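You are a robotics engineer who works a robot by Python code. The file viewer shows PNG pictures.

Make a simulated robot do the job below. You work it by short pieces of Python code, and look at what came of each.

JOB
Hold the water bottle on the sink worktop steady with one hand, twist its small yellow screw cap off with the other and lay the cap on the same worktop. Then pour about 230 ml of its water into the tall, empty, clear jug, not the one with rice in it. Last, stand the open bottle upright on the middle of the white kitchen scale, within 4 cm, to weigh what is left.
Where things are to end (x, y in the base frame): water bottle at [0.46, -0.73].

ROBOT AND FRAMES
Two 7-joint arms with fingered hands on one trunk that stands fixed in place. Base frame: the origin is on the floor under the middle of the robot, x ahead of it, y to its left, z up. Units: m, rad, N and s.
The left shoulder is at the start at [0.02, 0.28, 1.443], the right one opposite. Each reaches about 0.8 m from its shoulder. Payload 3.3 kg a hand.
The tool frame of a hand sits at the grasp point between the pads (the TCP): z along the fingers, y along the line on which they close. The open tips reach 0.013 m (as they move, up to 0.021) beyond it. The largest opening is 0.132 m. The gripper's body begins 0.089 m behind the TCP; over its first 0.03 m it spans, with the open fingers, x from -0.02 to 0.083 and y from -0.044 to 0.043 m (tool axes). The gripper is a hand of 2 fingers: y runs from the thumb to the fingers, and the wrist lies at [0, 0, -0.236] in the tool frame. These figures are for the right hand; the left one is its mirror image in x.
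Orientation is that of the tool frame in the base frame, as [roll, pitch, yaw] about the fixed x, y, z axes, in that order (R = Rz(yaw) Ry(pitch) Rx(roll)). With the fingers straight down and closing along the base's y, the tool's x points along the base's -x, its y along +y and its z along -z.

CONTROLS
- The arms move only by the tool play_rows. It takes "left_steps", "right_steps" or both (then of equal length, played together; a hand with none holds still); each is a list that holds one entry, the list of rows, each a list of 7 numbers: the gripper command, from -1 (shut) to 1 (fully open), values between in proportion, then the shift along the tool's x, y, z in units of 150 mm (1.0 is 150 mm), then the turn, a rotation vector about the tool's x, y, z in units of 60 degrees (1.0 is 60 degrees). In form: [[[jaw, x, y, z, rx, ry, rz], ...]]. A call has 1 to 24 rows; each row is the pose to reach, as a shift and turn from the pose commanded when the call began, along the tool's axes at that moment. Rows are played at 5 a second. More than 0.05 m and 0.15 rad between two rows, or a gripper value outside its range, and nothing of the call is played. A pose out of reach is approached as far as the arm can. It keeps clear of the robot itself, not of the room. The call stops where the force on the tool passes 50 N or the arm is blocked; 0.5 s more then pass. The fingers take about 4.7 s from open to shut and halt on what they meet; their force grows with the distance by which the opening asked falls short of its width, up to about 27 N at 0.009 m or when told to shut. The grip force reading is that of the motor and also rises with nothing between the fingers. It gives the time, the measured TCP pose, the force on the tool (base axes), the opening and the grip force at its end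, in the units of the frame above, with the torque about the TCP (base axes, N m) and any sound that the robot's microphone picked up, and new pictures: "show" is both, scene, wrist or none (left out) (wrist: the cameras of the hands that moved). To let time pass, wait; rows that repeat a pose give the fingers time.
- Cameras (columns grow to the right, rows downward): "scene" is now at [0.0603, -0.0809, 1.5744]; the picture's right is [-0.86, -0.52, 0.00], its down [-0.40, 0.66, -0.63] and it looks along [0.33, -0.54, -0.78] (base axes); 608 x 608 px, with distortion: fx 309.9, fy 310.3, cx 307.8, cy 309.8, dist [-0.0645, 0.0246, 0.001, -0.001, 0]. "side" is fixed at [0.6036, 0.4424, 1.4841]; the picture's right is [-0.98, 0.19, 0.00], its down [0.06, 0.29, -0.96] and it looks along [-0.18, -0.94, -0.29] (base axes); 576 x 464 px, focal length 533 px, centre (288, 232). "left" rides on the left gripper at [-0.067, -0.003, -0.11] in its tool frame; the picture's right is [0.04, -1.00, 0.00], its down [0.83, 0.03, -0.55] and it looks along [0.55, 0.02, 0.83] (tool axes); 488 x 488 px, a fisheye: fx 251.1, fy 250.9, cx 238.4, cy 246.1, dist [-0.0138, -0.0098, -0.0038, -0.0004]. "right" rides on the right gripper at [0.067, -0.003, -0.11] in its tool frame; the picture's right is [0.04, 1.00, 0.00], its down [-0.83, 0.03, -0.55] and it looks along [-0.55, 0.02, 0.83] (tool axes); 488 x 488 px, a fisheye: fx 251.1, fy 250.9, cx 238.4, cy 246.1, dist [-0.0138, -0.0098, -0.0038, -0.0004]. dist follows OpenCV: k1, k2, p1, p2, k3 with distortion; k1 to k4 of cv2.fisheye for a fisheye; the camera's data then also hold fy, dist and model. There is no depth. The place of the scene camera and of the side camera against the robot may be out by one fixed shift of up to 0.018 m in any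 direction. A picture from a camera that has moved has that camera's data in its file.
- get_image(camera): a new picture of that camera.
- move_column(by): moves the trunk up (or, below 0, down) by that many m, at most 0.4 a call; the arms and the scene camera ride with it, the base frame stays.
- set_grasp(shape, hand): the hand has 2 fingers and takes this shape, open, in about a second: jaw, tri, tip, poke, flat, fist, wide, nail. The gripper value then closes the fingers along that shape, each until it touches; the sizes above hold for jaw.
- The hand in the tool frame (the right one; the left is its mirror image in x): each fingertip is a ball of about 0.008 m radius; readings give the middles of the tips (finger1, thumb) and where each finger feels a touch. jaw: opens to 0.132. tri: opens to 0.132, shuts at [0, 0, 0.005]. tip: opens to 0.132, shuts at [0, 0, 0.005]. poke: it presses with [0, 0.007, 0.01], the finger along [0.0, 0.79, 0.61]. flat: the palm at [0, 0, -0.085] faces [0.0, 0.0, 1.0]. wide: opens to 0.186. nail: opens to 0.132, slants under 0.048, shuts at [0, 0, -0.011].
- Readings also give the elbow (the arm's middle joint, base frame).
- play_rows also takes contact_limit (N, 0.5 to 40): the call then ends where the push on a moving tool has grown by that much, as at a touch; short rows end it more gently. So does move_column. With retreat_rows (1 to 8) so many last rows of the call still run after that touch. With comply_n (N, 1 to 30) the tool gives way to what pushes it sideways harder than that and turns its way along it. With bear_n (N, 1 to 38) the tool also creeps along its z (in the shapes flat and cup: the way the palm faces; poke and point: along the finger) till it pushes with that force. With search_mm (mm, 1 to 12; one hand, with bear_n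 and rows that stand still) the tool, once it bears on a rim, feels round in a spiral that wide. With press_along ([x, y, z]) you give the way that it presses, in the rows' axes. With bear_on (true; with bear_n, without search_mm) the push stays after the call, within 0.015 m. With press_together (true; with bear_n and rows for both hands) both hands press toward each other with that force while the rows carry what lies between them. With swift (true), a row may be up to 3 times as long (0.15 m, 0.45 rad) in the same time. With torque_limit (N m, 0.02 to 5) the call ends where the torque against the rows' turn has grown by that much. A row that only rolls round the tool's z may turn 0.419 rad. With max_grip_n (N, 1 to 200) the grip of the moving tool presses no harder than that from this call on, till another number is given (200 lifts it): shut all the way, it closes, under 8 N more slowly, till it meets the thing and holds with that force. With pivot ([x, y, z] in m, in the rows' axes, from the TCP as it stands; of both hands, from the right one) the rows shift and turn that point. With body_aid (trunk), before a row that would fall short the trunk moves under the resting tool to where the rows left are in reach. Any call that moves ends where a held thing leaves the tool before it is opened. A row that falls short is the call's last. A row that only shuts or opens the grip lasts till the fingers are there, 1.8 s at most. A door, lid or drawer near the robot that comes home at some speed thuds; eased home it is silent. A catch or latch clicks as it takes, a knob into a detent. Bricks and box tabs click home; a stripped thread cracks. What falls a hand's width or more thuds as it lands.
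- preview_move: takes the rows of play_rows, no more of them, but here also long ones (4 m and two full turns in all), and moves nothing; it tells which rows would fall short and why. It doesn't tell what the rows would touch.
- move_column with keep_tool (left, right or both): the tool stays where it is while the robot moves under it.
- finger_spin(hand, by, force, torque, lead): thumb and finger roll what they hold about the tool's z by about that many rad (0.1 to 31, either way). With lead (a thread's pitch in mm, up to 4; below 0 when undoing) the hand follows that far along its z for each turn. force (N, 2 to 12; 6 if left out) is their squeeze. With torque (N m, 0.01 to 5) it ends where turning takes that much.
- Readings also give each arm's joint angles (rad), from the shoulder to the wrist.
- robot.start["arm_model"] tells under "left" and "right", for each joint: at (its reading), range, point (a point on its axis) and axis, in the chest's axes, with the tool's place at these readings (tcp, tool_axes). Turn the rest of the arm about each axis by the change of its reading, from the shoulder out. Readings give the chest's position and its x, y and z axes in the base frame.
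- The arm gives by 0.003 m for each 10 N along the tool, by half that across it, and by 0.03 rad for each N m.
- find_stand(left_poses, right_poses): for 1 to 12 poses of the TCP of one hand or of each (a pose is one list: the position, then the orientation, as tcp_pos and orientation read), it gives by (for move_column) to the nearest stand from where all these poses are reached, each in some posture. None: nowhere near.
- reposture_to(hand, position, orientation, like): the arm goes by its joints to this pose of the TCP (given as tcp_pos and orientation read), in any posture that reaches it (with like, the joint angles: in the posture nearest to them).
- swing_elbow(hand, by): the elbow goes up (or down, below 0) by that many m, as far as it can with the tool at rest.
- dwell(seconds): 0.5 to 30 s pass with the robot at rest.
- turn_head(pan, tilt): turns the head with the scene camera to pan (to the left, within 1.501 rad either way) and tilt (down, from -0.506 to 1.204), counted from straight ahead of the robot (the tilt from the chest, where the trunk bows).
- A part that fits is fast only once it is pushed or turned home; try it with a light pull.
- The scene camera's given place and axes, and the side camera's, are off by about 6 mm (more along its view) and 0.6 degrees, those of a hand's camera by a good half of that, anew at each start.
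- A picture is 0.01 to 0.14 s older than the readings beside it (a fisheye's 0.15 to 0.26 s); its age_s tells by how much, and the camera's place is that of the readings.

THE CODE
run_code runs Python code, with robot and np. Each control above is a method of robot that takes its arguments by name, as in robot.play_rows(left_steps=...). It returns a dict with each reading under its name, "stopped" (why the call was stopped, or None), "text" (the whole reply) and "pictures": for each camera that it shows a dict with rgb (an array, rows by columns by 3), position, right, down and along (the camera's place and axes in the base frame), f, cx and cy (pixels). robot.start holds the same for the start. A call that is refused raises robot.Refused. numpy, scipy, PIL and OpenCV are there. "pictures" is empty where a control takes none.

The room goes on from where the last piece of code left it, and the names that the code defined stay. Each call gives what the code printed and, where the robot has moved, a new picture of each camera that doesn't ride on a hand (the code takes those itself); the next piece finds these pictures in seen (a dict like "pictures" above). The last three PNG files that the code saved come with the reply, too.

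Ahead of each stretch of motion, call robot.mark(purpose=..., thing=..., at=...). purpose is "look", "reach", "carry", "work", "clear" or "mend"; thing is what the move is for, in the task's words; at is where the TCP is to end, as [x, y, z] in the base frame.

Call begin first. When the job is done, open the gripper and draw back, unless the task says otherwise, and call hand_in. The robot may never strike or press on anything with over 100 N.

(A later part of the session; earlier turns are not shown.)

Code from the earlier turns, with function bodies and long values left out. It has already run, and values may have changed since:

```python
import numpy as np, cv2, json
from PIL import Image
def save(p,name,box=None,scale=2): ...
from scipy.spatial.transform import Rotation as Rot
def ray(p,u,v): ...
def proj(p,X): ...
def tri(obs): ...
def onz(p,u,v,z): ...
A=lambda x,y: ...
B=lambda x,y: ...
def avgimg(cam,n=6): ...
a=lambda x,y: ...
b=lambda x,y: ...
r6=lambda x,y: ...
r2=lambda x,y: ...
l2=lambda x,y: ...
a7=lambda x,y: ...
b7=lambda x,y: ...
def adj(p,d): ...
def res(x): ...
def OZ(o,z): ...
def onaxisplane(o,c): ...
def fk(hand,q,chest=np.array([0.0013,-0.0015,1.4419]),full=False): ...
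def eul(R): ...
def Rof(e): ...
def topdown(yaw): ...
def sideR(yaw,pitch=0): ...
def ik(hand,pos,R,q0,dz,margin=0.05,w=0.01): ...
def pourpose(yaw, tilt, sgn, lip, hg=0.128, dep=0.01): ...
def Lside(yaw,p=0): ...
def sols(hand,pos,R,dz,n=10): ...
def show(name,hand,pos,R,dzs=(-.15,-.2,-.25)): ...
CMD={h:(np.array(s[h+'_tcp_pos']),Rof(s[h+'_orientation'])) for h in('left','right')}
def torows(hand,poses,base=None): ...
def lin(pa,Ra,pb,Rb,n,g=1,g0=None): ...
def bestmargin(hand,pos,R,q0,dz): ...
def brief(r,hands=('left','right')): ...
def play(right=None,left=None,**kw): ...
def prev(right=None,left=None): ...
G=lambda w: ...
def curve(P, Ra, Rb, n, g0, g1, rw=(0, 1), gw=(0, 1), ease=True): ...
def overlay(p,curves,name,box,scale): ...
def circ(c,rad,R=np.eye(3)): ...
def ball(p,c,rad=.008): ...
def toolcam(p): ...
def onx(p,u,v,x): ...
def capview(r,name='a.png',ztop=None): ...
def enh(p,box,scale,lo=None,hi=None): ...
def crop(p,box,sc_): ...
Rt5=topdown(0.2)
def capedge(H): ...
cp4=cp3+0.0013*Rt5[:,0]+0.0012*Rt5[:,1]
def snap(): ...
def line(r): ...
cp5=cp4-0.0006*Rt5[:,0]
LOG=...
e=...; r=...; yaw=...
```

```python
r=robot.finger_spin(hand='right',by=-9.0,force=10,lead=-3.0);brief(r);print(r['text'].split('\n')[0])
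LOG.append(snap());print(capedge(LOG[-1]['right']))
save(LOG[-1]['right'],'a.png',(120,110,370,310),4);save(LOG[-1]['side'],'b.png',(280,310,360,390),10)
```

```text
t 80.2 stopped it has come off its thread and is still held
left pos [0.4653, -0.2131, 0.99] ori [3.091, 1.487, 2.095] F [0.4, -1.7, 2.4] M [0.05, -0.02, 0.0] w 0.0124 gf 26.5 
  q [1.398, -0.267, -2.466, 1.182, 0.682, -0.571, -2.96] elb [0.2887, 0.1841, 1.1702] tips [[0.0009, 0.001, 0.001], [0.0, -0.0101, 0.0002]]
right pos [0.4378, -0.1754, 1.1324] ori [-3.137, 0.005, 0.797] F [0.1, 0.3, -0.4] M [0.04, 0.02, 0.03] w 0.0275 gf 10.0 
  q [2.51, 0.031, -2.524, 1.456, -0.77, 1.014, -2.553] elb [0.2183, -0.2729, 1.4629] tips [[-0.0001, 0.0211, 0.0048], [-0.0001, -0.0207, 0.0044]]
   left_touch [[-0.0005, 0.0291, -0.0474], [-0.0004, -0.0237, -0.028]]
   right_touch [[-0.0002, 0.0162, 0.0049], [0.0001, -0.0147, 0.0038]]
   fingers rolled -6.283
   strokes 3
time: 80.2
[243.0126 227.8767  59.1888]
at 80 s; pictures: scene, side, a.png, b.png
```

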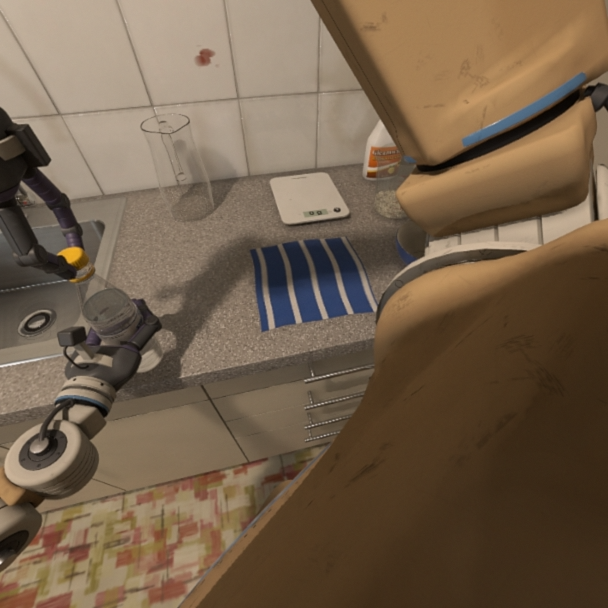

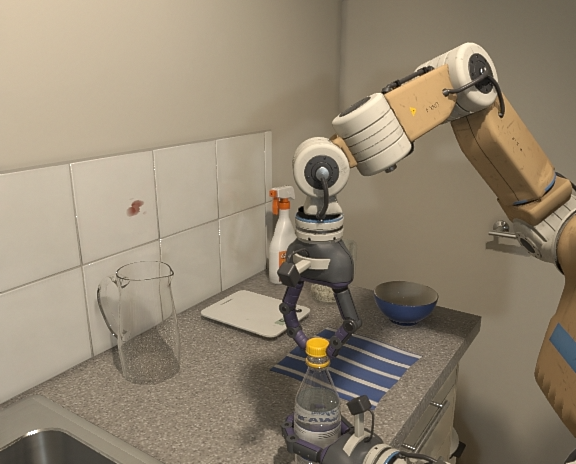

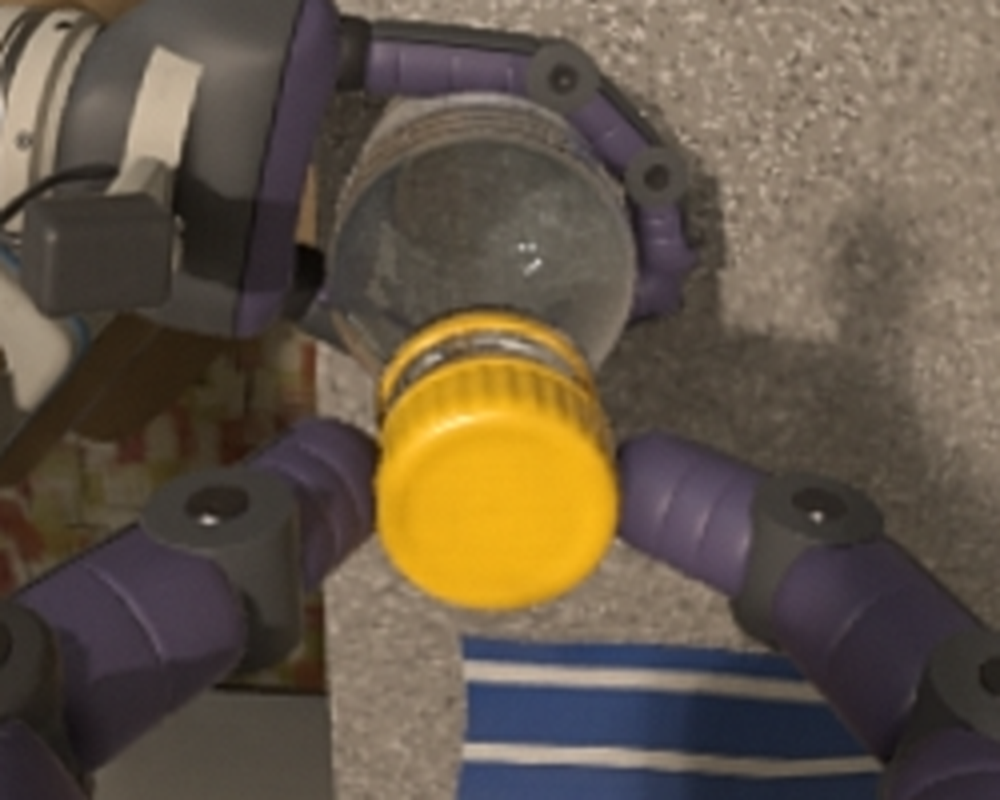

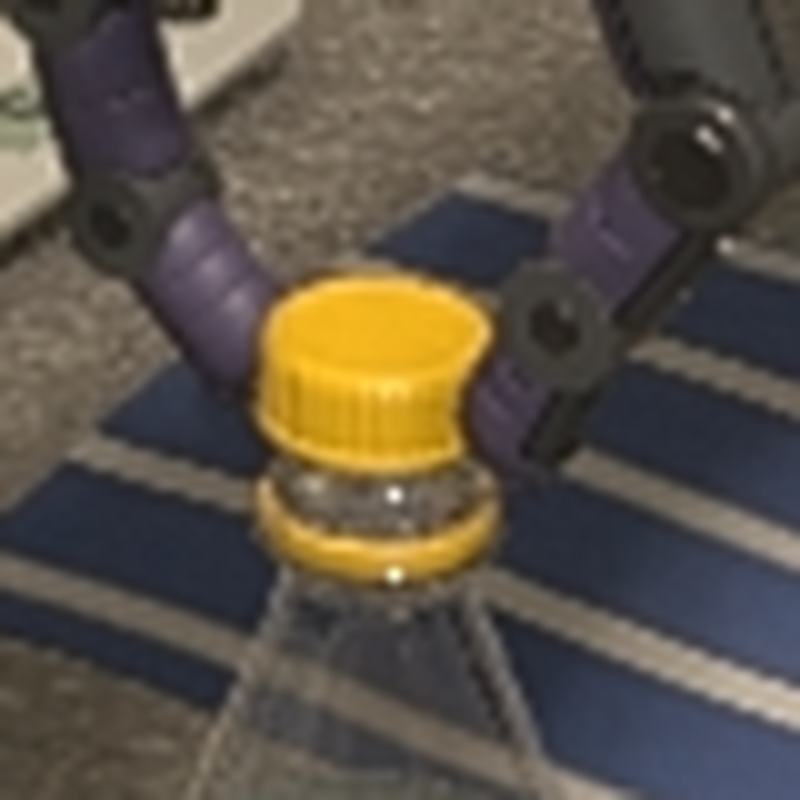

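```python
p0=np.array(r['right_tcp_pos']);y0=r['right_orientation'][2]+np.pi;CMD['right']=(p0,topdown(y0))
LAY=np.array([0.435,-0.325,0.9245]);y1=0.6
robot.mark(purpose='carry',thing='yellow screw cap',at=[float(v) for v in LAY])
up=p0+[0,0,.02];ab=LAY+[0,0,.014]
pp=curve([up,up+[0,-.03,.03],[.435,-.33,1.17],[.435,-.325,1.05],ab],np.eye(3),np.eye(3),21,-1,-1)
u=np.arange(1,22)/21;tt=np.clip(u/.85,0,1);tt=.6*tt+.4*(3*tt**2-2*tt**3)
rp=[(p0+[0,0,z],topdown(y0),-1) for z in(.005,.012,.02)]+[(p,topdown(y0+(y1-y0)*t),-1) for (p,_,_),t in zip(pp,tt)]
for p,R,g in rp[2::2]: print(p,p+R@[.09,0,-.12])
t=robot.preview_move(right_steps=[torows('right',rp)]);print(t['text'])
if 'every row' in t['text']:
    try:
        r=play(right=rp,max_grip_n=10);brief(r)
        H=robot.get_image(camera='right')['pictures']['right'];save(H,'a.png',None,2)
    except robot.Refused as e: print('refused',e)
```

```text
[ 0.4378 -0.1754  1.1524] [ 0.5007 -0.111   1.2724]
[ 0.4377 -0.1845  1.1587] [ 0.5156 -0.1393  1.2787]
[ 0.4375 -0.2016  1.1637] [ 0.5261 -0.1858  1.2837]
[ 0.4371 -0.2262  1.1635] [ 0.5248 -0.2465  1.2835]
[ 0.4366 -0.2546  1.1544] [ 0.5074 -0.3101  1.2744]
[ 0.436  -0.2816  1.1343] [ 0.4758 -0.3624  1.2543]
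[ 0.4355 -0.3029  1.1034] [ 0.4375 -0.3929  1.2234]
[ 0.4352 -0.3164  1.0644] [ 0.4019 -0.4     1.1844]
[ 0.4351 -0.3228  1.0224] [ 0.3755 -0.3903  1.1424]
[ 0.435  -0.3248  0.9828] [ 0.3607 -0.3756  1.1028]
[ 0.435  -0.325   0.9506] [ 0.3607 -0.3758  1.0706]
right hand would fall short: row 20, 21, 22, 23, 24 (row 20: joint 3, 7 at its end (1 is at the shoulder); short by 0.009 m and 2.915 rad; another posture of the arm reaches the last pose; with body_aid the robot looks for a place from which the rows are in reach)
right fingertips at the last pose, as now bent (base frame): [[0.423, -0.307, 0.935], [0.446, -0.341, 0.935]]
at 80 s; pictures: scene, side
```

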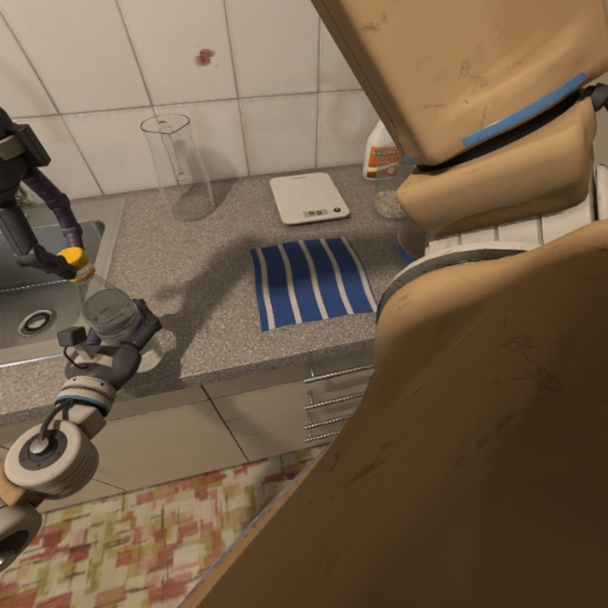

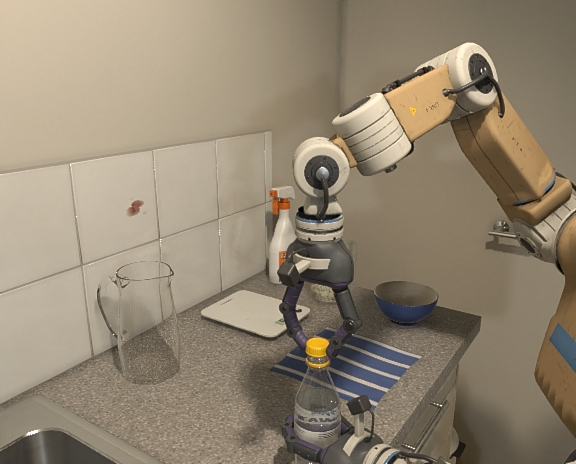

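```python
y1=0.85
rp=[(p0+[0,0,z],topdown(y0),-1) for z in(.005,.012,.02)]+[(p,topdown(y0+(y1-y0)*t),-1) for (p,_,_),t in zip(pp,tt)]
t=robot.preview_move(right_steps=[torows('right',rp)]);print(t['text'])
if 'every row' in t['text']:
    try:
        r=play(right=rp,max_grip_n=10);brief(r)
        H=robot.get_image(camera='right')['pictures']['right'];save(H,'a.png',None,2)
    except robot.Refused as e: print('refused',e)
```

```text
every row is in reach
right fingertips at the last pose, as now bent (base frame): [[0.419, -0.31, 0.935], [0.45, -0.338, 0.935]]
refused row 6 steps farther than a row can; nothing moved
at 80 s; pictures: scene, side
```

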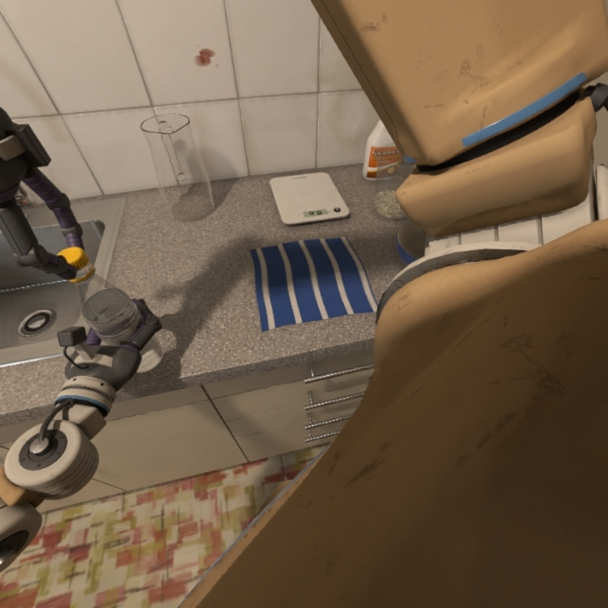

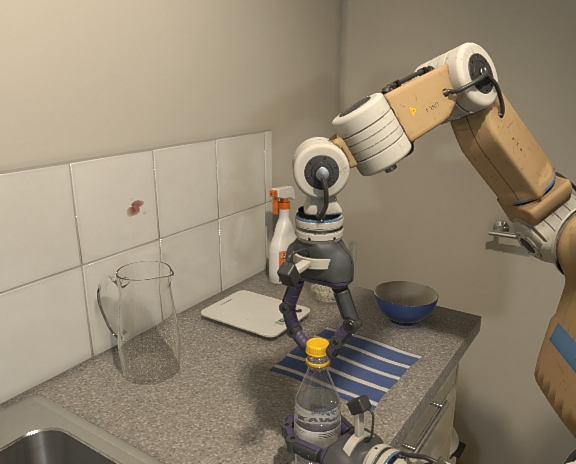

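```python
y1=y0-0.146*21
rp=[(p0+[0,0,z],topdown(y0),-1) for z in(.005,.012,.02)]+[(p,topdown(y0+(y1-y0)*t),-1) for (p,_,_),t in zip(pp,u)]
t=robot.preview_move(right_steps=[torows('right',rp)]);print(t['text'])
if 'every row' in t['text']:
    r=play(right=rp,max_grip_n=10);brief(r)
    H=robot.get_image(camera='right')['pictures']['right'];save(H,'a.png',None,2)
```

```text
every row is in reach
right fingertips at the last pose, as now bent (base frame): [[0.418, -0.31, 0.935], [0.451, -0.337, 0.935]]
t 85.4 stopped None
left pos [0.4649, -0.2134, 0.9903] ori [3.082, 1.489, 2.084] F [-0.3, 0.1, 0.3] M [0.02, -0.09, -0.01] w 0.0124 gf 27.1 
  q [1.396, -0.265, -2.468, 1.183, 0.689, -0.574, -2.965] elb [0.2866, 0.1864, 1.1692] tips [[0.0009, 0.001, 0.001], [0.0, -0.0101, 0.0002]]
right pos [0.4347, -0.3237, 0.9414] ori [-3.141, -0.004, -2.266] F [0.0, 0.0, -0.4] M [-0.02, -0.02, -0.02] w 0.0275 gf 10.3 
  q [1.894, 0.623, -2.1, 1.548, -1.232, 0.251, 0.03] elb [0.2648, -0.4336, 1.307] tips [[-0.0001, 0.0211, 0.0048], [-0.0001, -0.0207, 0.0044]]
   left_touch [[0.0002, 0.0296, -0.0477], [-0.0003, -0.0242, -0.028]]
   right_touch [[0.0009, 0.0165, 0.0044], [-0.0003, -0.0151, 0.0036]]
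   right joints allow a turn about the tool's z of [2.967, -3.142]
at 85 s; pictures: scene, side, a.png
```

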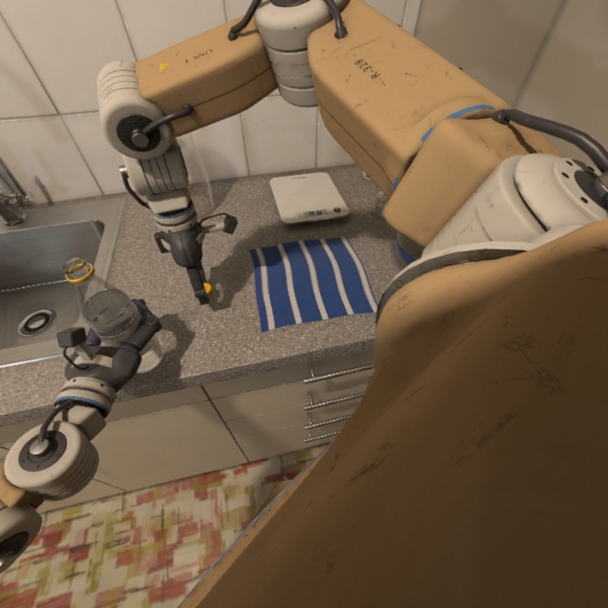

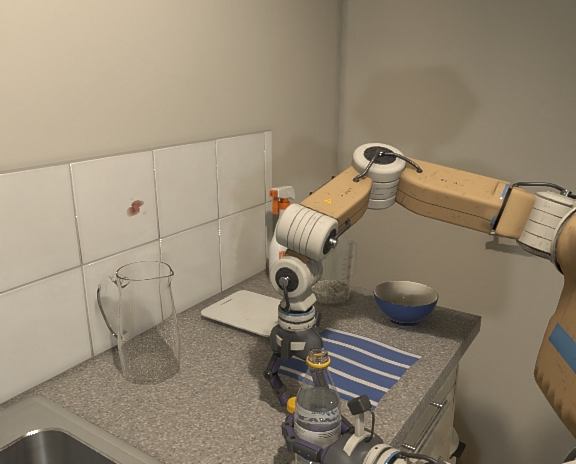

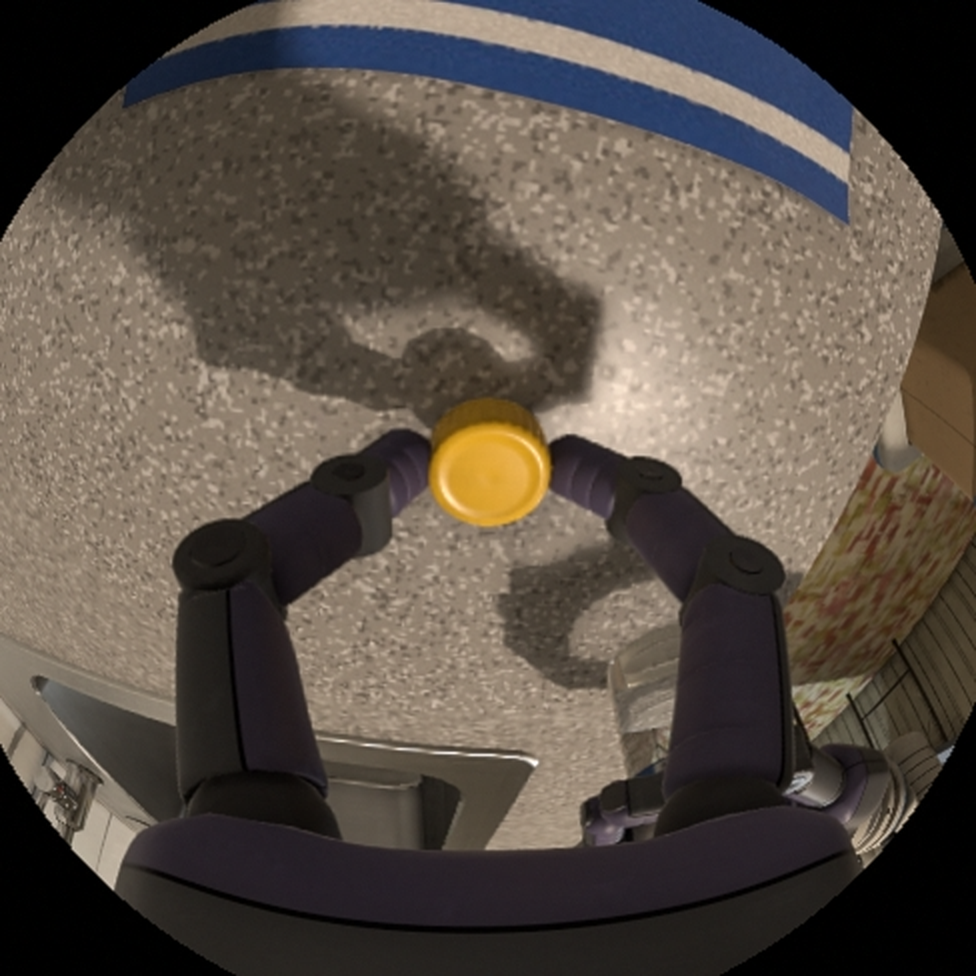

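```python
p0,R0=CMD['right']
r=play(right=[(p0-[0,0,z],R0,-1) for z in(.004,.008,.011,.013,.0145,.016,.017,.018,.019,.020,.021)],contact_limit=2.5);brief(r,['right'])
H=robot.get_image(camera='right')['pictures']['right'];save(H,'a.png',(120,130,370,330),4)
save(robot.get_image(camera='scene')['pictures']['scene'],'b.png',(170,250,250,330),10)
```

```text
t 87.5 stopped stopped in row 8 (right hand): the force on the tool changed by as much as was asked; the commanded pose now lies on the row's line, as far along as the tool got
right pos [0.4349, -0.3243, 0.9236] ori [3.137, 0.001, -2.269] F [0.3, -0.6, -0.3] M [-0.02, 0.0, -0.03] w 0.0274 gf 10.1 
  q [1.866, 0.616, -2.131, 1.543, -1.182, 0.237, 0.037] elb [0.2688, -0.43, 1.3007] tips [[-0.0001, 0.0211, 0.0048], [-0.0001, -0.0207, 0.0044]]
   left_touch [[-0.0005, 0.0295, -0.0482], [0.0, -0.0247, -0.0279]]
   right_touch [[-0.0007, 0.0158, 0.0042], [0.0007, -0.0141, 0.0049]]
   right joints allow a turn about the tool's z of [2.967, -3.142]
   stopped in row 8 (right hand) the force on the tool changed by as much as was asked; the commanded pose now lies on the row's line, as far along as the tool got
at 88 s; pictures: scene, side, a.png, b.png
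```

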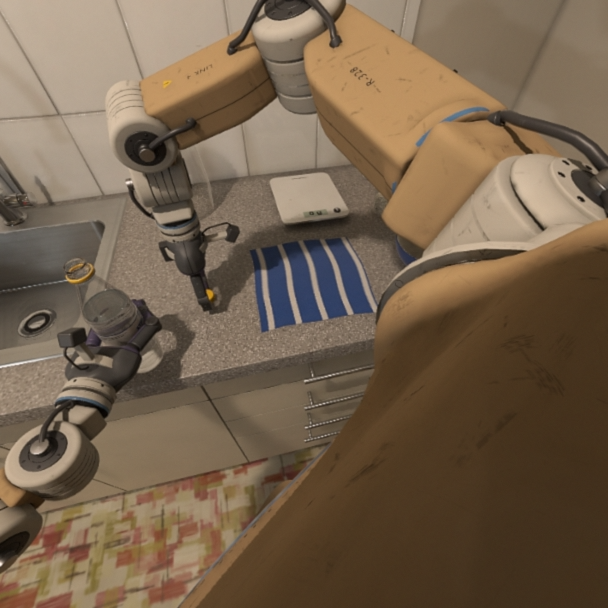

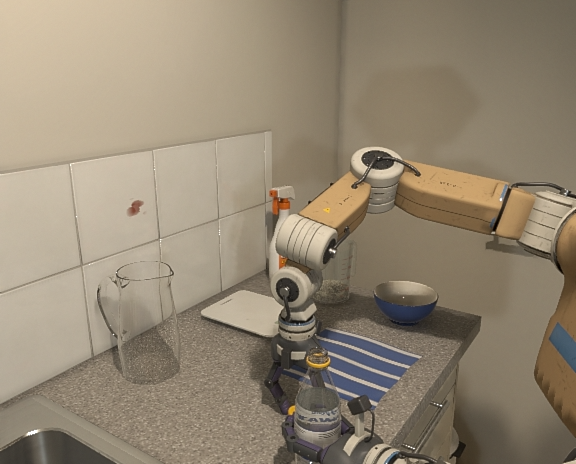

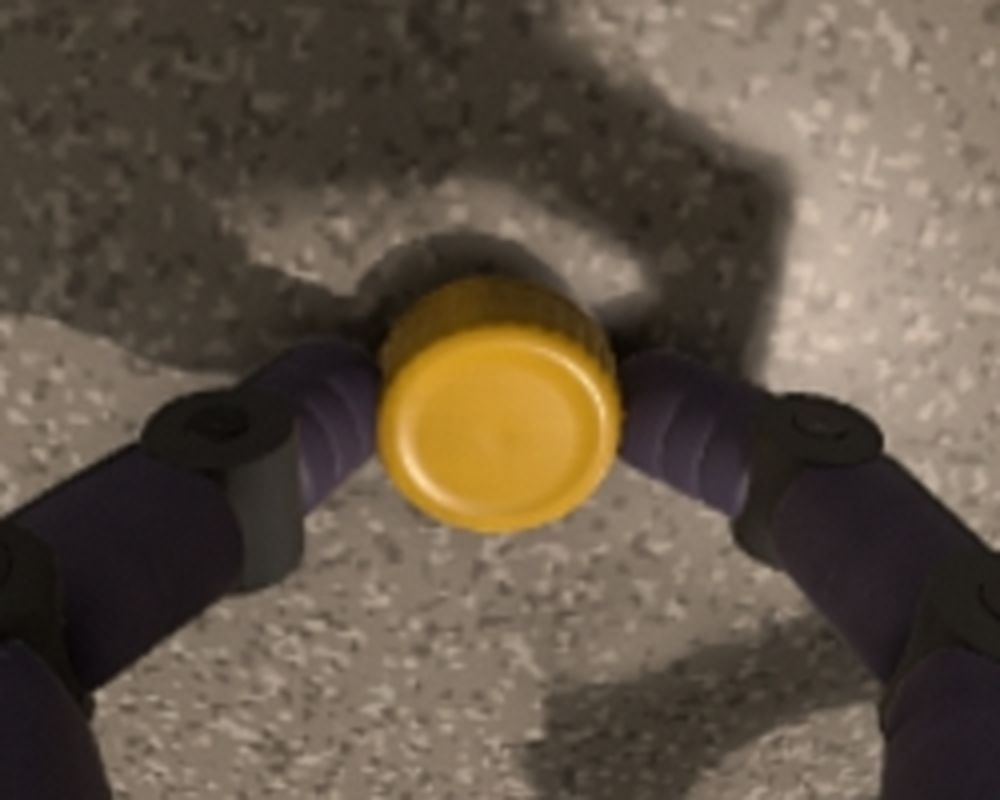

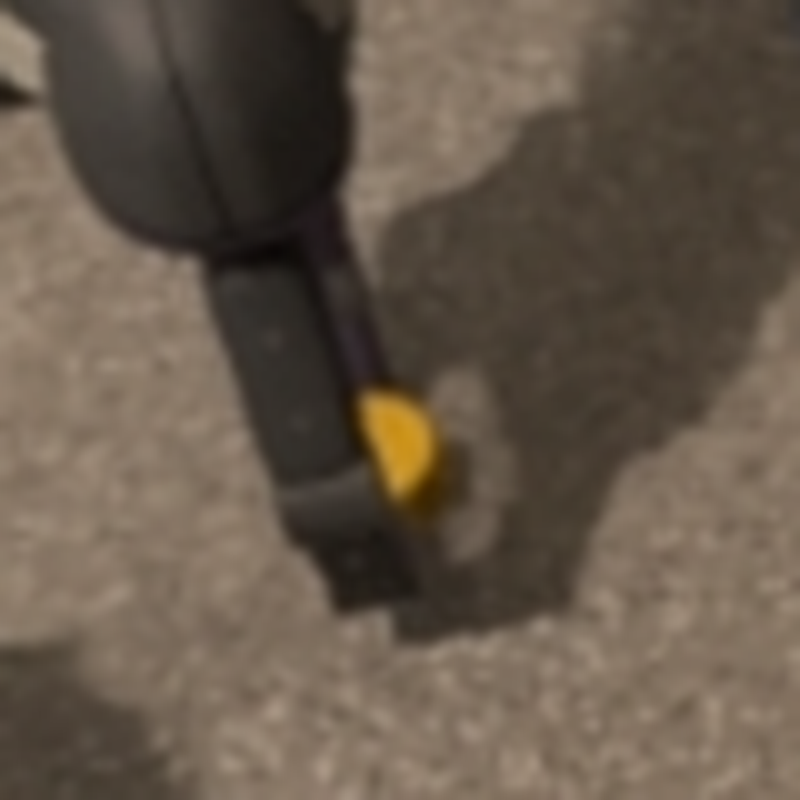

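```python
CMD['right']=(np.array(r['right_tcp_pos']),topdown(y1))
BP=np.array([0.439,-0.175]);ZT=0.9105
def handpts(p,R,g,sg=1):
    w=(g+1)/2*.132;t=w/2+.008;k=.04+w*.22
    S=[((0,t,.005),.009),((0,-t,.005),.009),((0,(t+k)/2+.003,-.018),.011),((0,-(t+k)/2-.003,-.018),.011),((0,k,-.048),.013),((0,-k,-.048),.013),((0,.015,-.12),.035),((0,-.015,-.12),.035),((sg*.075,0,-.122),.026),((sg*.05,0,-.15),.015),((0,0,-.18),.035),((0,0,-.236),.055)]
    return [(p+R@np.array(c),rad) for c,rad in S]
def dcyl(X,c,rad,z0,z1):
    dr=np.hypot(*(X[:2]-c))-rad;dz=max(z0-X[2],X[2]-z1)
    return np.hypot(max(dr,0),max(dz,0))+min(max(dr,dz),0)
def dcounter(X):
    e=(0.535-(X[0]-X[1]))/1.414;dz=X[2]-ZT;return np.hypot(max(e,0),max(dz,0))
def bez(P,t):
    from math import comb
    k=len(P)-1;return sum(comb(k,j)*t**j*(1-t)**(k-j)*np.array(P[j],float) for j in range(k+1))
sm=lambda x:(lambda u:3*u*u-2*u**3)(float(np.clip(x,0,1)))
RZ=lambda a_:Rot.from_euler('z',a_).as_matrix()
def plan(GY,N=32):
    Rg=sideR(GY);d=Rg[:,2];g=np.r_[BP,1.003]+d*.047;pre_=g-d*.105
    p0=CMD['right'][0];roll0=-(y1-(GY-np.pi))
    rp=[(p0+[0,0,.001],topdown(y1),G(.034)),(p0+[0,0,.002],topdown(y1),G(.04)),(p0+[0,0,.004],topdown(y1),G(.046)),(p0+[0,0,.012],topdown(y1),G(.05)),(p0+[0,0,.024],topdown(y1),G(.054))]
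    for i in range(1,N+1):
        u=i/N
        p=bez([p0+[0,0,.024],p0+[-.005,0,.13],[.38,-.31,1.08],pre_-d*.05+[0,0,.005],pre_],u)
        R=sideR(GY,np.pi/2*(1-sm((u-.15)/.85)))@RZ(roll0*(1-(.75*u+.25*sm(u))))
        rp.append((p,R,G(.054+(.11-.054)*u)))
    return rp,g,Rg
for GY in(0.0,0.3,0.6):
    rp,g,Rg=plan(GY,36)
    st=max(np.linalg.norm(Rot.from_matrix(a_[1].T@b_[1]).as_rotvec()) for a_,b_ in zip(rp,rp[1:]))
    cl=[min(dcyl(X,BP,.033,ZT,1.125)-rad for X,rad in handpts(*q)) for q in rp]
    print(GY,'step',st,'bottle',np.round(min(cl),3),'counter',min(min(dcounter(X)-rad for X,rad in handpts(*q)) for q in rp[7:]))
    q=np.array(r['right_joint angles'])
    for i,(p,R,_) in enumerate(rp+[(g,Rg,0)]):
        q,e,er,el=ik('right',p,R,q,-.2,margin=.15,w=.02)
        if i%6==5: print('   ',i,q.round(2),round(e,4),round(er,3),el.round(2))
```

```text
0.0 step 0.1466457566230907 bottle 0.031 counter 0.05508203124999989
    5 [ 1.92  0.6  -2.12  1.51 -1.25  0.3   0.09] 0.0 0.0 [ 0.26 -0.42  1.31]
    11 [ 2.06  0.62 -2.11  1.61 -1.32  0.37  0.74] 0.0 0.0 [ 0.25 -0.43  1.35]
    17 [ 2.14  0.78 -1.98  2.04 -1.31  0.13  1.74] 0.0 0.0 [ 0.21 -0.46  1.36]
    23 [ 2.11  0.74 -1.93  2.36 -1.32 -0.25  2.85] 0.0228 0.116 [ 0.22 -0.46  1.36]
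    29 [ 0.48  0.49 -0.82  2.36 -1.32 -1.86  2.65] 0.0704 0.117 [ 0.16 -0.4   1.02]
    35 [ 1.64  0.34 -2.42  2.36  0.53 -1.86  2.85] 0.0625 0.337 [ 0.3  -0.36  1.24]
    41 [ 0.38  0.4  -1.33  1.92  1.32 -0.47  1.64] 0.0001 0.001 [ 0.13 -0.37  0.99]
0.3 step 0.13875432905662705 bottle 0.038 counter 0.05508203124999989
    5 [ 1.92  0.6  -2.12  1.51 -1.25  0.3   0.08] 0.0 0.0 [ 0.26 -0.42  1.31]
    11 [ 2.06  0.63 -2.1   1.6  -1.32  0.38  0.68] 0.0 0.0 [ 0.25 -0.43  1.35]
    17 [ 2.13  0.85 -1.97  2.01 -1.28  0.16  1.56] 0.0 0.0 [ 0.2  -0.48  1.35]
    23 [ 1.74  1.11 -1.47  2.36 -1.32 -0.21  2.33] 0.0168 0.087 [ 0.17 -0.53  1.27]
    29 [-0.11  0.25  0.56  2.36 -1.32 -0.43  1.53] 0.0489 0.218 [ 0.01 -0.36  0.96]
    35 [-0.5  -0.25  0.39  2.36 -0.8  -0.23  1.29] 0.0128 0.065 [-0.1  -0.22  0.98]
    41 [-0.17 -0.25  0.13  2.03 -0.49 -0.32  1.49] 0.0 0.0 [-0.   -0.21  0.96]
0.6 step 0.1310549602765592 bottle 0.04 counter 0.037499999999999915
    5 [ 1.92  0.6  -2.12  1.51 -1.24  0.3   0.07] 0.0 0.0 [ 0.26 -0.42  1.31]
    11 [ 2.06  0.63 -2.1   1.6  -1.32  0.38  0.62] 0.0 0.0 [ 0.25 -0.43  1.35]
    17 [ 2.12  0.9  -1.96  1.95 -1.26  0.22  1.37] 0.0 0.0 [ 0.2  -0.49  1.34]
    23 [ 2.04  1.3  -1.89  2.36 -0.99 -0.12  2.  ] 0.0002 0.001 [ 0.12 -0.55  1.28]
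    29 [-0.06  0.63  0.49  2.36 -1.32 -0.21  1.84] 0.0151 0.079 [ 0.03 -0.46  1.01]
    35 [-0.23  0.04  0.66  2.31 -1.27 -0.13  1.77] 0.0 0.0 [-0.03 -0.31  0.96]
    41 [ 0.02 -0.19  0.43  1.91 -1.08 -0.3   1.73] 0.0 0.0 [ 0.05 -0.24  0.96]
at 88 s; pictures: none, as the robot has not moved
```

```python
def torows(hand,poses,base=None):
    p0,R0=base or CMD[hand];rows=[];last=np.zeros(3)
    for p,R,g in poses:
        rv=Rot.from_matrix(R0.T@R).as_rotvec();n=np.linalg.norm(rv)
        if n>1e-6:
            alt=rv*(n-2*np.pi)/n
            if np.linalg.norm(alt-last)<np.linalg.norm(rv-last): rv=alt
        last=rv
        rows.append([float(g)]+[float(v) for v in R0.T@(np.array(p)-p0)/0.15]+[float(v) for v in rv/np.radians(60)])
    return rows
for GY in(0.0,0.3,0.6,0.8,1.0,1.2):
    rp,g,Rg=plan(GY,34)
    print(GY,bestmargin('right',g,Rg,[0,.5,0,2,-.5,0,2],-.2),bestmargin('right',rp[-1][0],Rg,[0,.5,0,2,-.5,0,2],-.2)[0])
    print('   ',robot.preview_move(right_steps=[torows('right',rp[4::2]+[(g,Rg,0)])])['text'].split('\n')[0][:220])
```

```text
0.0 (np.float64(0.546), array([ 0.08,  0.25, -0.88,  1.97,  0.92, -0.33,  1.51]), np.float64(0.0), array([ 0.06, -0.33,  0.96])) 0.277
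    right hand would fall short: row 10, 11, 12, 13, 14, 15, 16, 17, 18, 19 (row 10: joint 3, 4 at its end (1 is at the shoulder); short by 0.007 m and 0.14 rad; another posture of the arm reaches the last pose; with body_ai
0.3 (np.float64(0.476), array([-0.16,  0.07, -0.2 ,  2.04, -0.09, -0.29,  1.64]), np.float64(0.0), array([ 0.  , -0.3 ,  0.95])) 0.204
    right hand would fall short: row 11, 12, 13, 14, 15, 16, 17, 18 (row 11: joint 3, 4 at its end (1 is at the shoulder); short by 0.016 m and 0.349 rad; another posture of the arm reaches the last pose; with body_aid the r
0.6 (np.float64(0.561), array([-0.06,  0.16,  0.03,  1.95, -0.62, -0.18,  1.89]), np.float64(0.0), array([ 0.03, -0.33,  0.95])) 0.343
    every row is in reach
0.8 (np.float64(0.673), array([ 0.05,  0.3 ,  0.02,  1.84, -0.79, -0.01,  2.01]), np.float64(0.0), array([ 0.06, -0.36,  0.97])) 0.502
    every row is in reach
1.0 (np.float64(0.795), array([ 0.21,  0.57, -0.27,  1.72, -0.67,  0.26,  2.16]), np.float64(0.0), array([ 0.1 , -0.43,  1.01])) 0.702
    every row is in reach
1.2 (np.float64(0.799), array([ 0.42,  0.7 , -0.52,  1.55, -0.67,  0.52,  2.2 ]), np.float64(0.0), array([ 0.14, -0.46,  1.04])) 0.795
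    every row is in reach
at 88 s; pictures: scene, side
```

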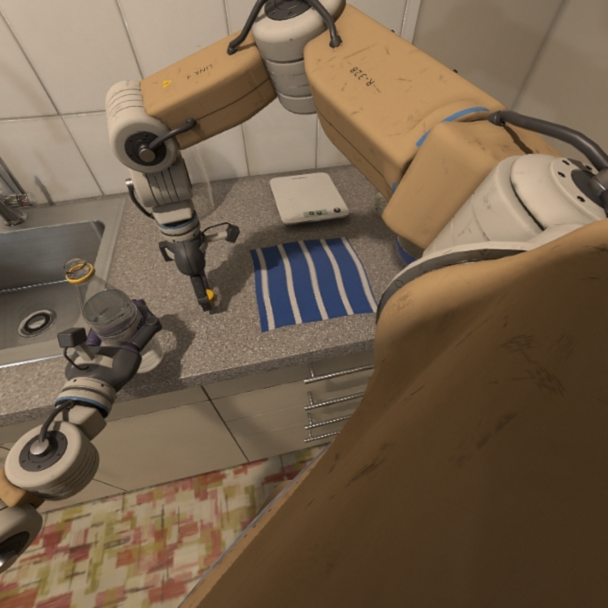

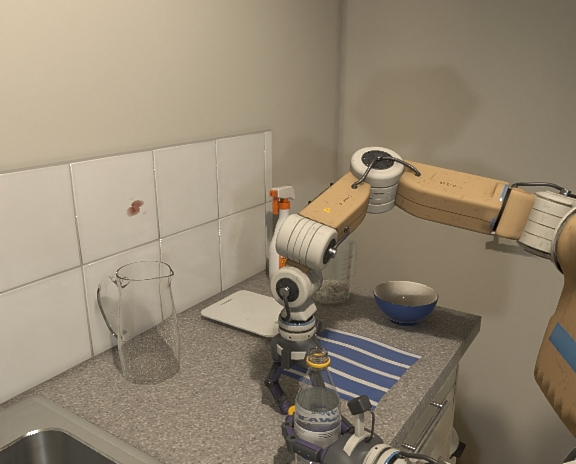

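```python
p0=CMD['right'][0];pl_=CMD['left'][0];Rl_=CMD['left'][1]
robot.mark(purpose='clear',thing='yellow screw cap and water bottle',at=[float(v) for v in p0+[0,0,.07]])
zs=[.001,.0015,.002,.003,.004,.008,.014,.021,.028,.036,.044,.052,.059,.065,.07]
ws=[.033,.038,.043,.048,.052]+list(np.linspace(.054,.07,10))
rp=[(p0+[0,-.012*max(0,z-.025)/.045,z],topdown(y1-0.5*max(0,z-.025)/.045),G(w)) for z,w in zip(zs,ws)]
lp=[(pl_+[0,0,.002*min(1,i/4)],Rl_,G(w)) for i,w in enumerate(np.linspace(.018,.092,15))]
r=play(right=rp,left=lp,max_grip_n=200);brief(r)
SN=snap();save(SN['right'],'a.png',None,2);save(SN['left'],'b.png',None,2)
```

```text
t 91.6 stopped None
left pos [0.4646, -0.2128, 0.9923] ori [3.111, 1.49, 2.114] F [0.5, 0.0, 0.3] M [0.01, 0.0, -0.02] w 0.0889 gf 0.1 
  q [1.391, -0.251, -2.442, 1.196, 0.682, -0.564, -2.99] elb [0.292, 0.1893, 1.1663] tips [[0.0005, 0.0528, 0.0049], [0.0004, -0.0537, 0.0044]]
right pos [0.4351, -0.3353, 0.9928] ori [3.139, -0.002, -2.764] F [-0.3, 0.2, 0.1] M [-0.02, 0.01, -0.03] w 0.0689 gf 0.1 
  q [2.049, 0.634, -2.147, 1.562, -1.285, 0.372, 0.499] elb [0.2552, -0.4349, 1.3386] tips [[0.0004, 0.0423, 0.0061], [0.0001, -0.043, 0.0051]]
   left joints allow a turn about the tool's z of [0.0, -3.84]
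   right joints allow a turn about the tool's z of [2.443, -3.665]
at 92 s; pictures: scene, side, a.png, b.png
```

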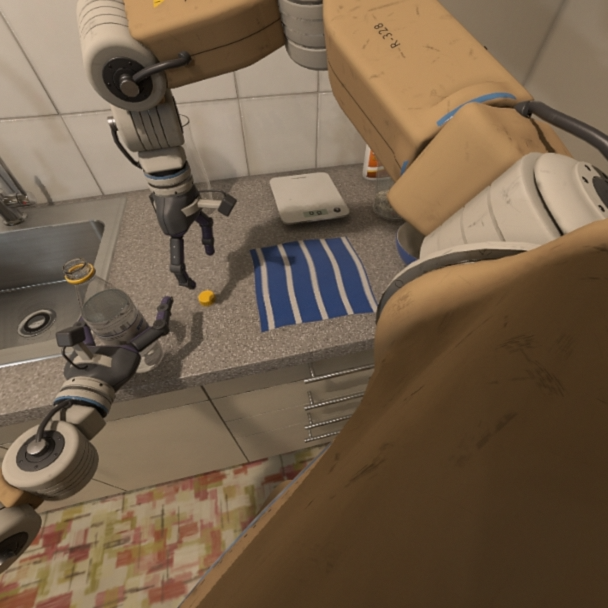

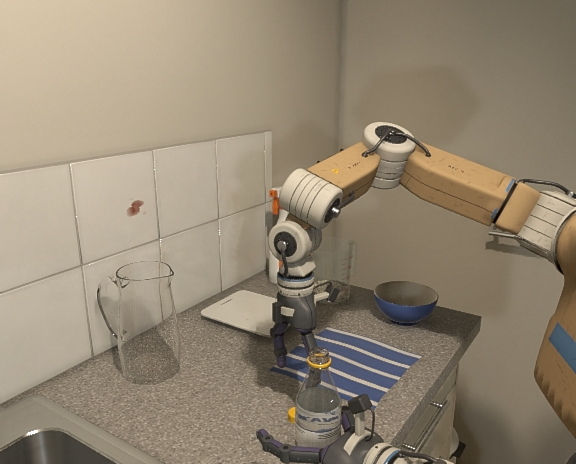

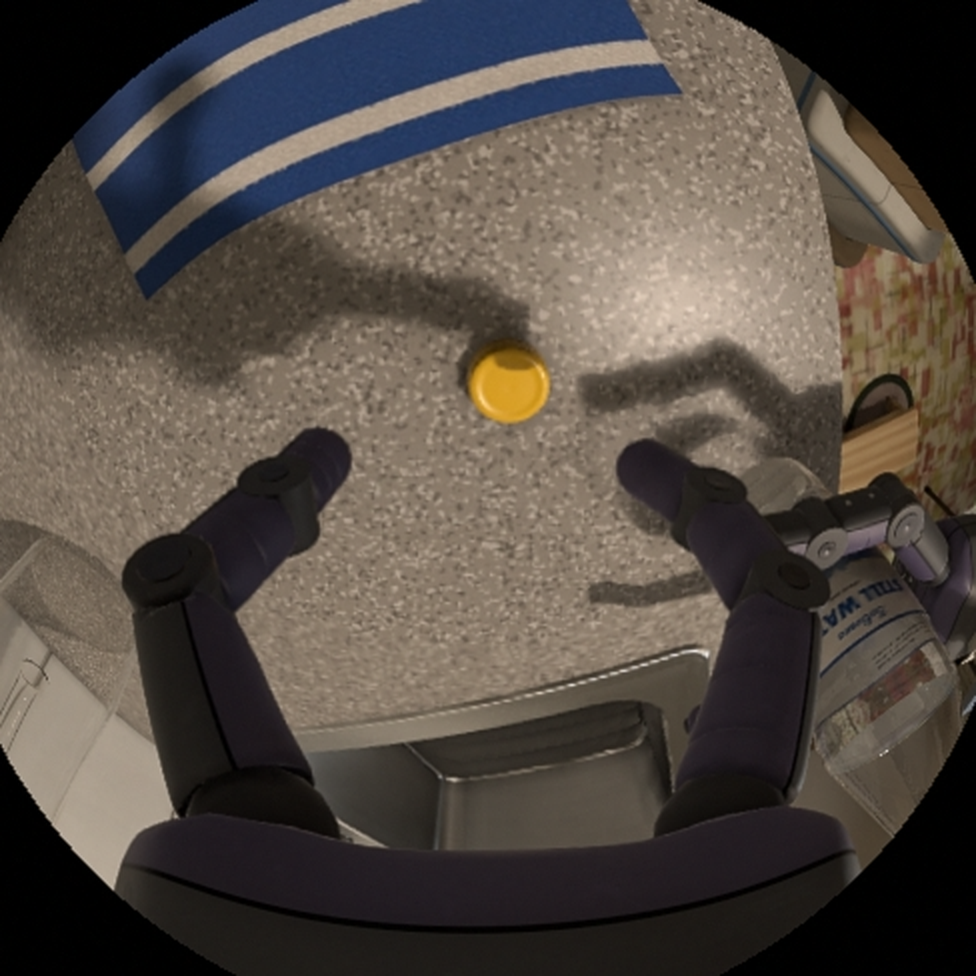

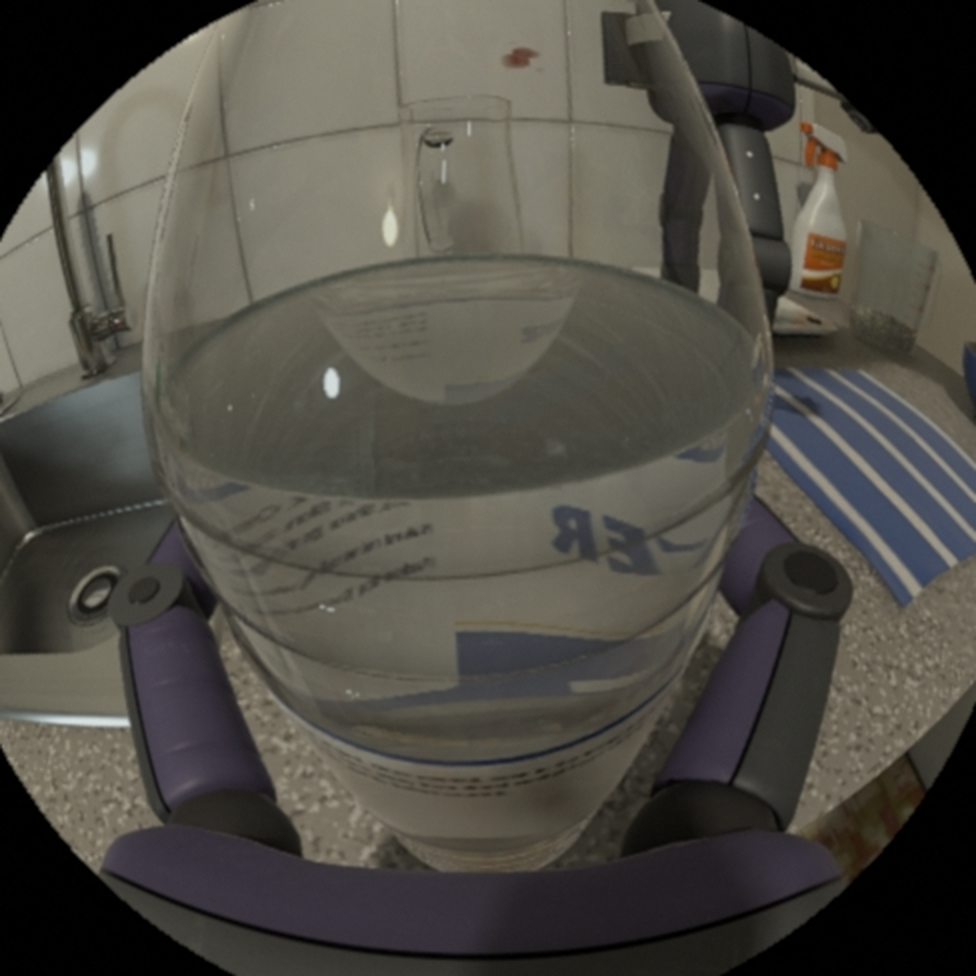

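```python
BP=np.array([0.438,-0.1735]);GY=1.0;Rg=sideR(GY);dG=Rg[:,2];Gp=np.r_[BP,1.012]+dG*.047;Gpre=Gp-dG*.105
p0,R0=CMD['right'];psi=y1-0.5;roll0=-(psi-(GY-np.pi));N=24;rp=[];lp=[]
pl_,Rl_=CMD['left'];dh=np.array([np.cos(-1),np.sin(-1),0])
for i in range(1,N+1):
    u=i/N
    p=bez([p0,p0+[-.01,-.02,.06],Gpre-dG*.07+[0,0,.02],Gpre],.7*u+.3*sm(u))
    R=sideR(GY,np.pi/2*(1-(.5*u+.5*sm(u))))@RZ(roll0*(1-(.85*u+.15*sm(u))))
    rp.append((p,R,G(.07+(.11-.07)*u)))
    v=min(1,i/18);v=.5*v+.5*sm(v)
    lp.append((bez([pl_,pl_-dh*.10+[0,0,.0],pl_-dh*.17+[0,0,.02],[.35,0.0,1.07]],v),Lside(-1.0,.08+.62*v),G(.092+.03*min(1,i/7))))
print('step',max(np.linalg.norm(Rot.from_matrix(a_[1].T@b_[1]).as_rotvec()) for a_,b_ in zip(rp,rp[1:])))
print('R-bottle',min(min(dcyl(X,BP,.033,ZT,1.125)-rad for X,rad in handpts(*q)) for q in rp),'R-counter',min(min(dcounter(X)-rad for X,rad in handpts(*q)) for q in rp))
print('L-bottle',[round(min(dcyl(X,BP,.033,ZT,1.05)-rad for X,rad in handpts(*q,-1)),3) for q in lp[:12]])
print('L-R',min(min(np.linalg.norm(X-Y)-a_-b_ for X,a_ in handpts(*q) for Y,b_ in handpts(*l,-1)) for q,l in zip(rp,lp)))
t=robot.preview_move(right_steps=[torows('right',rp)],left_steps=[torows('left',lp)]);print(t['text'])
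```

```text
step 0.13905889405929894
R-bottle 0.04032860985101106 R-counter 0.046500000000000034
L-bottle [np.float64(0.013), np.float64(0.017), np.float64(0.018), np.float64(0.018), np.float64(0.021), np.float64(0.028), np.float64(0.038), np.float64(0.048), np.float64(0.059), np.float64(0.072), np.float64(0.084), np.float64(0.097)]
L-R 0.03520668626295625
every row is in reach
left fingertips at the last pose, as now bent (base frame): [[0.395, 0.024, 1.068], [0.305, -0.033, 1.068]]
right fingertips at the last pose, as now bent (base frame): [[0.445, -0.24, 1.012], [0.373, -0.194, 1.012]]
at 92 s; pictures: scene, side
```

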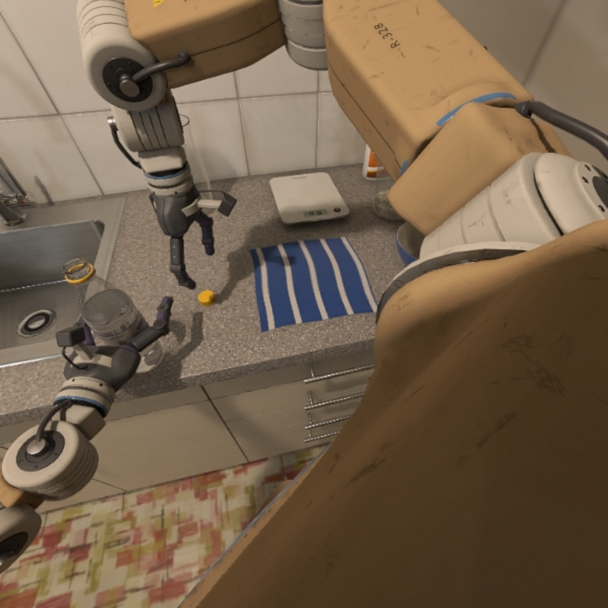

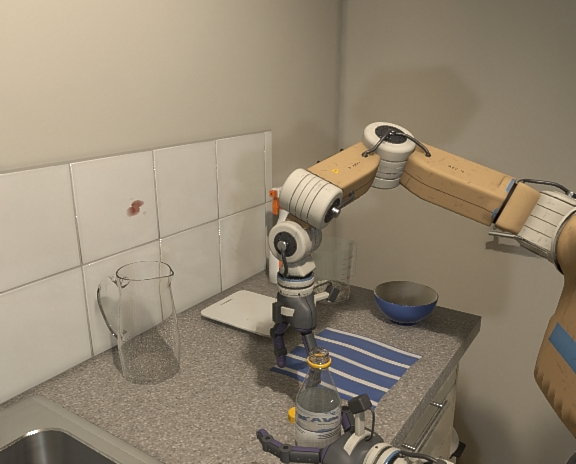

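```python
robot.mark(purpose='reach',thing='water bottle',at=[float(v) for v in Gp])
r=play(right=rp,left=lp);brief(r)
SN=snap();H16=SN['right']
tips=np.array(r['right_tcp_pos'])+np.array(r['right_fingertips'])@Rof(r['right_orientation']).T
overlay(H16,[(circ(np.r_[BP,z],.0325),(255,0,0)) for z in(.915,.972,1.023)]+[(ball(H16,t_),(0,255,0)) for t_ in tips],'a.png',(0,0,488,488),2)
```

```text
t 97.5 stopped None
left pos [0.3464, 0.0001, 1.0716] ori [3.129, 0.867, 2.134] F [0.6, 0.3, 0.3] M [-0.02, -0.01, 0.02] w 0.1229 gf 0.1 
  q [2.25, 0.321, -2.189, 2.398, -0.335, -0.522, -2.304] elb [0.2559, 0.3492, 1.4075] tips [[0.0005, 0.068, 0.0053], [0.0003, -0.0707, 0.0049]]
right pos [0.408, -0.2222, 1.011] ori [-2.648, -1.563, 0.505] F [1.0, 0.6, 0.6] M [0.02, 0.0, 0.0] w 0.1098 gf 0.1 
  q [1.15, 1.241, -2.087, 1.895, 0.667, 0.447, 2.7] elb [0.1223, -0.5462, 1.18] tips [[0.0001, 0.0633, 0.0071], [0.0, -0.0634, 0.005]]
   left joints allow a turn about the tool's z of [0.698, -5.236]
   right joints allow a turn about the tool's z of [0.349, -5.76]
at 98 s; pictures: scene, side, a.png
```

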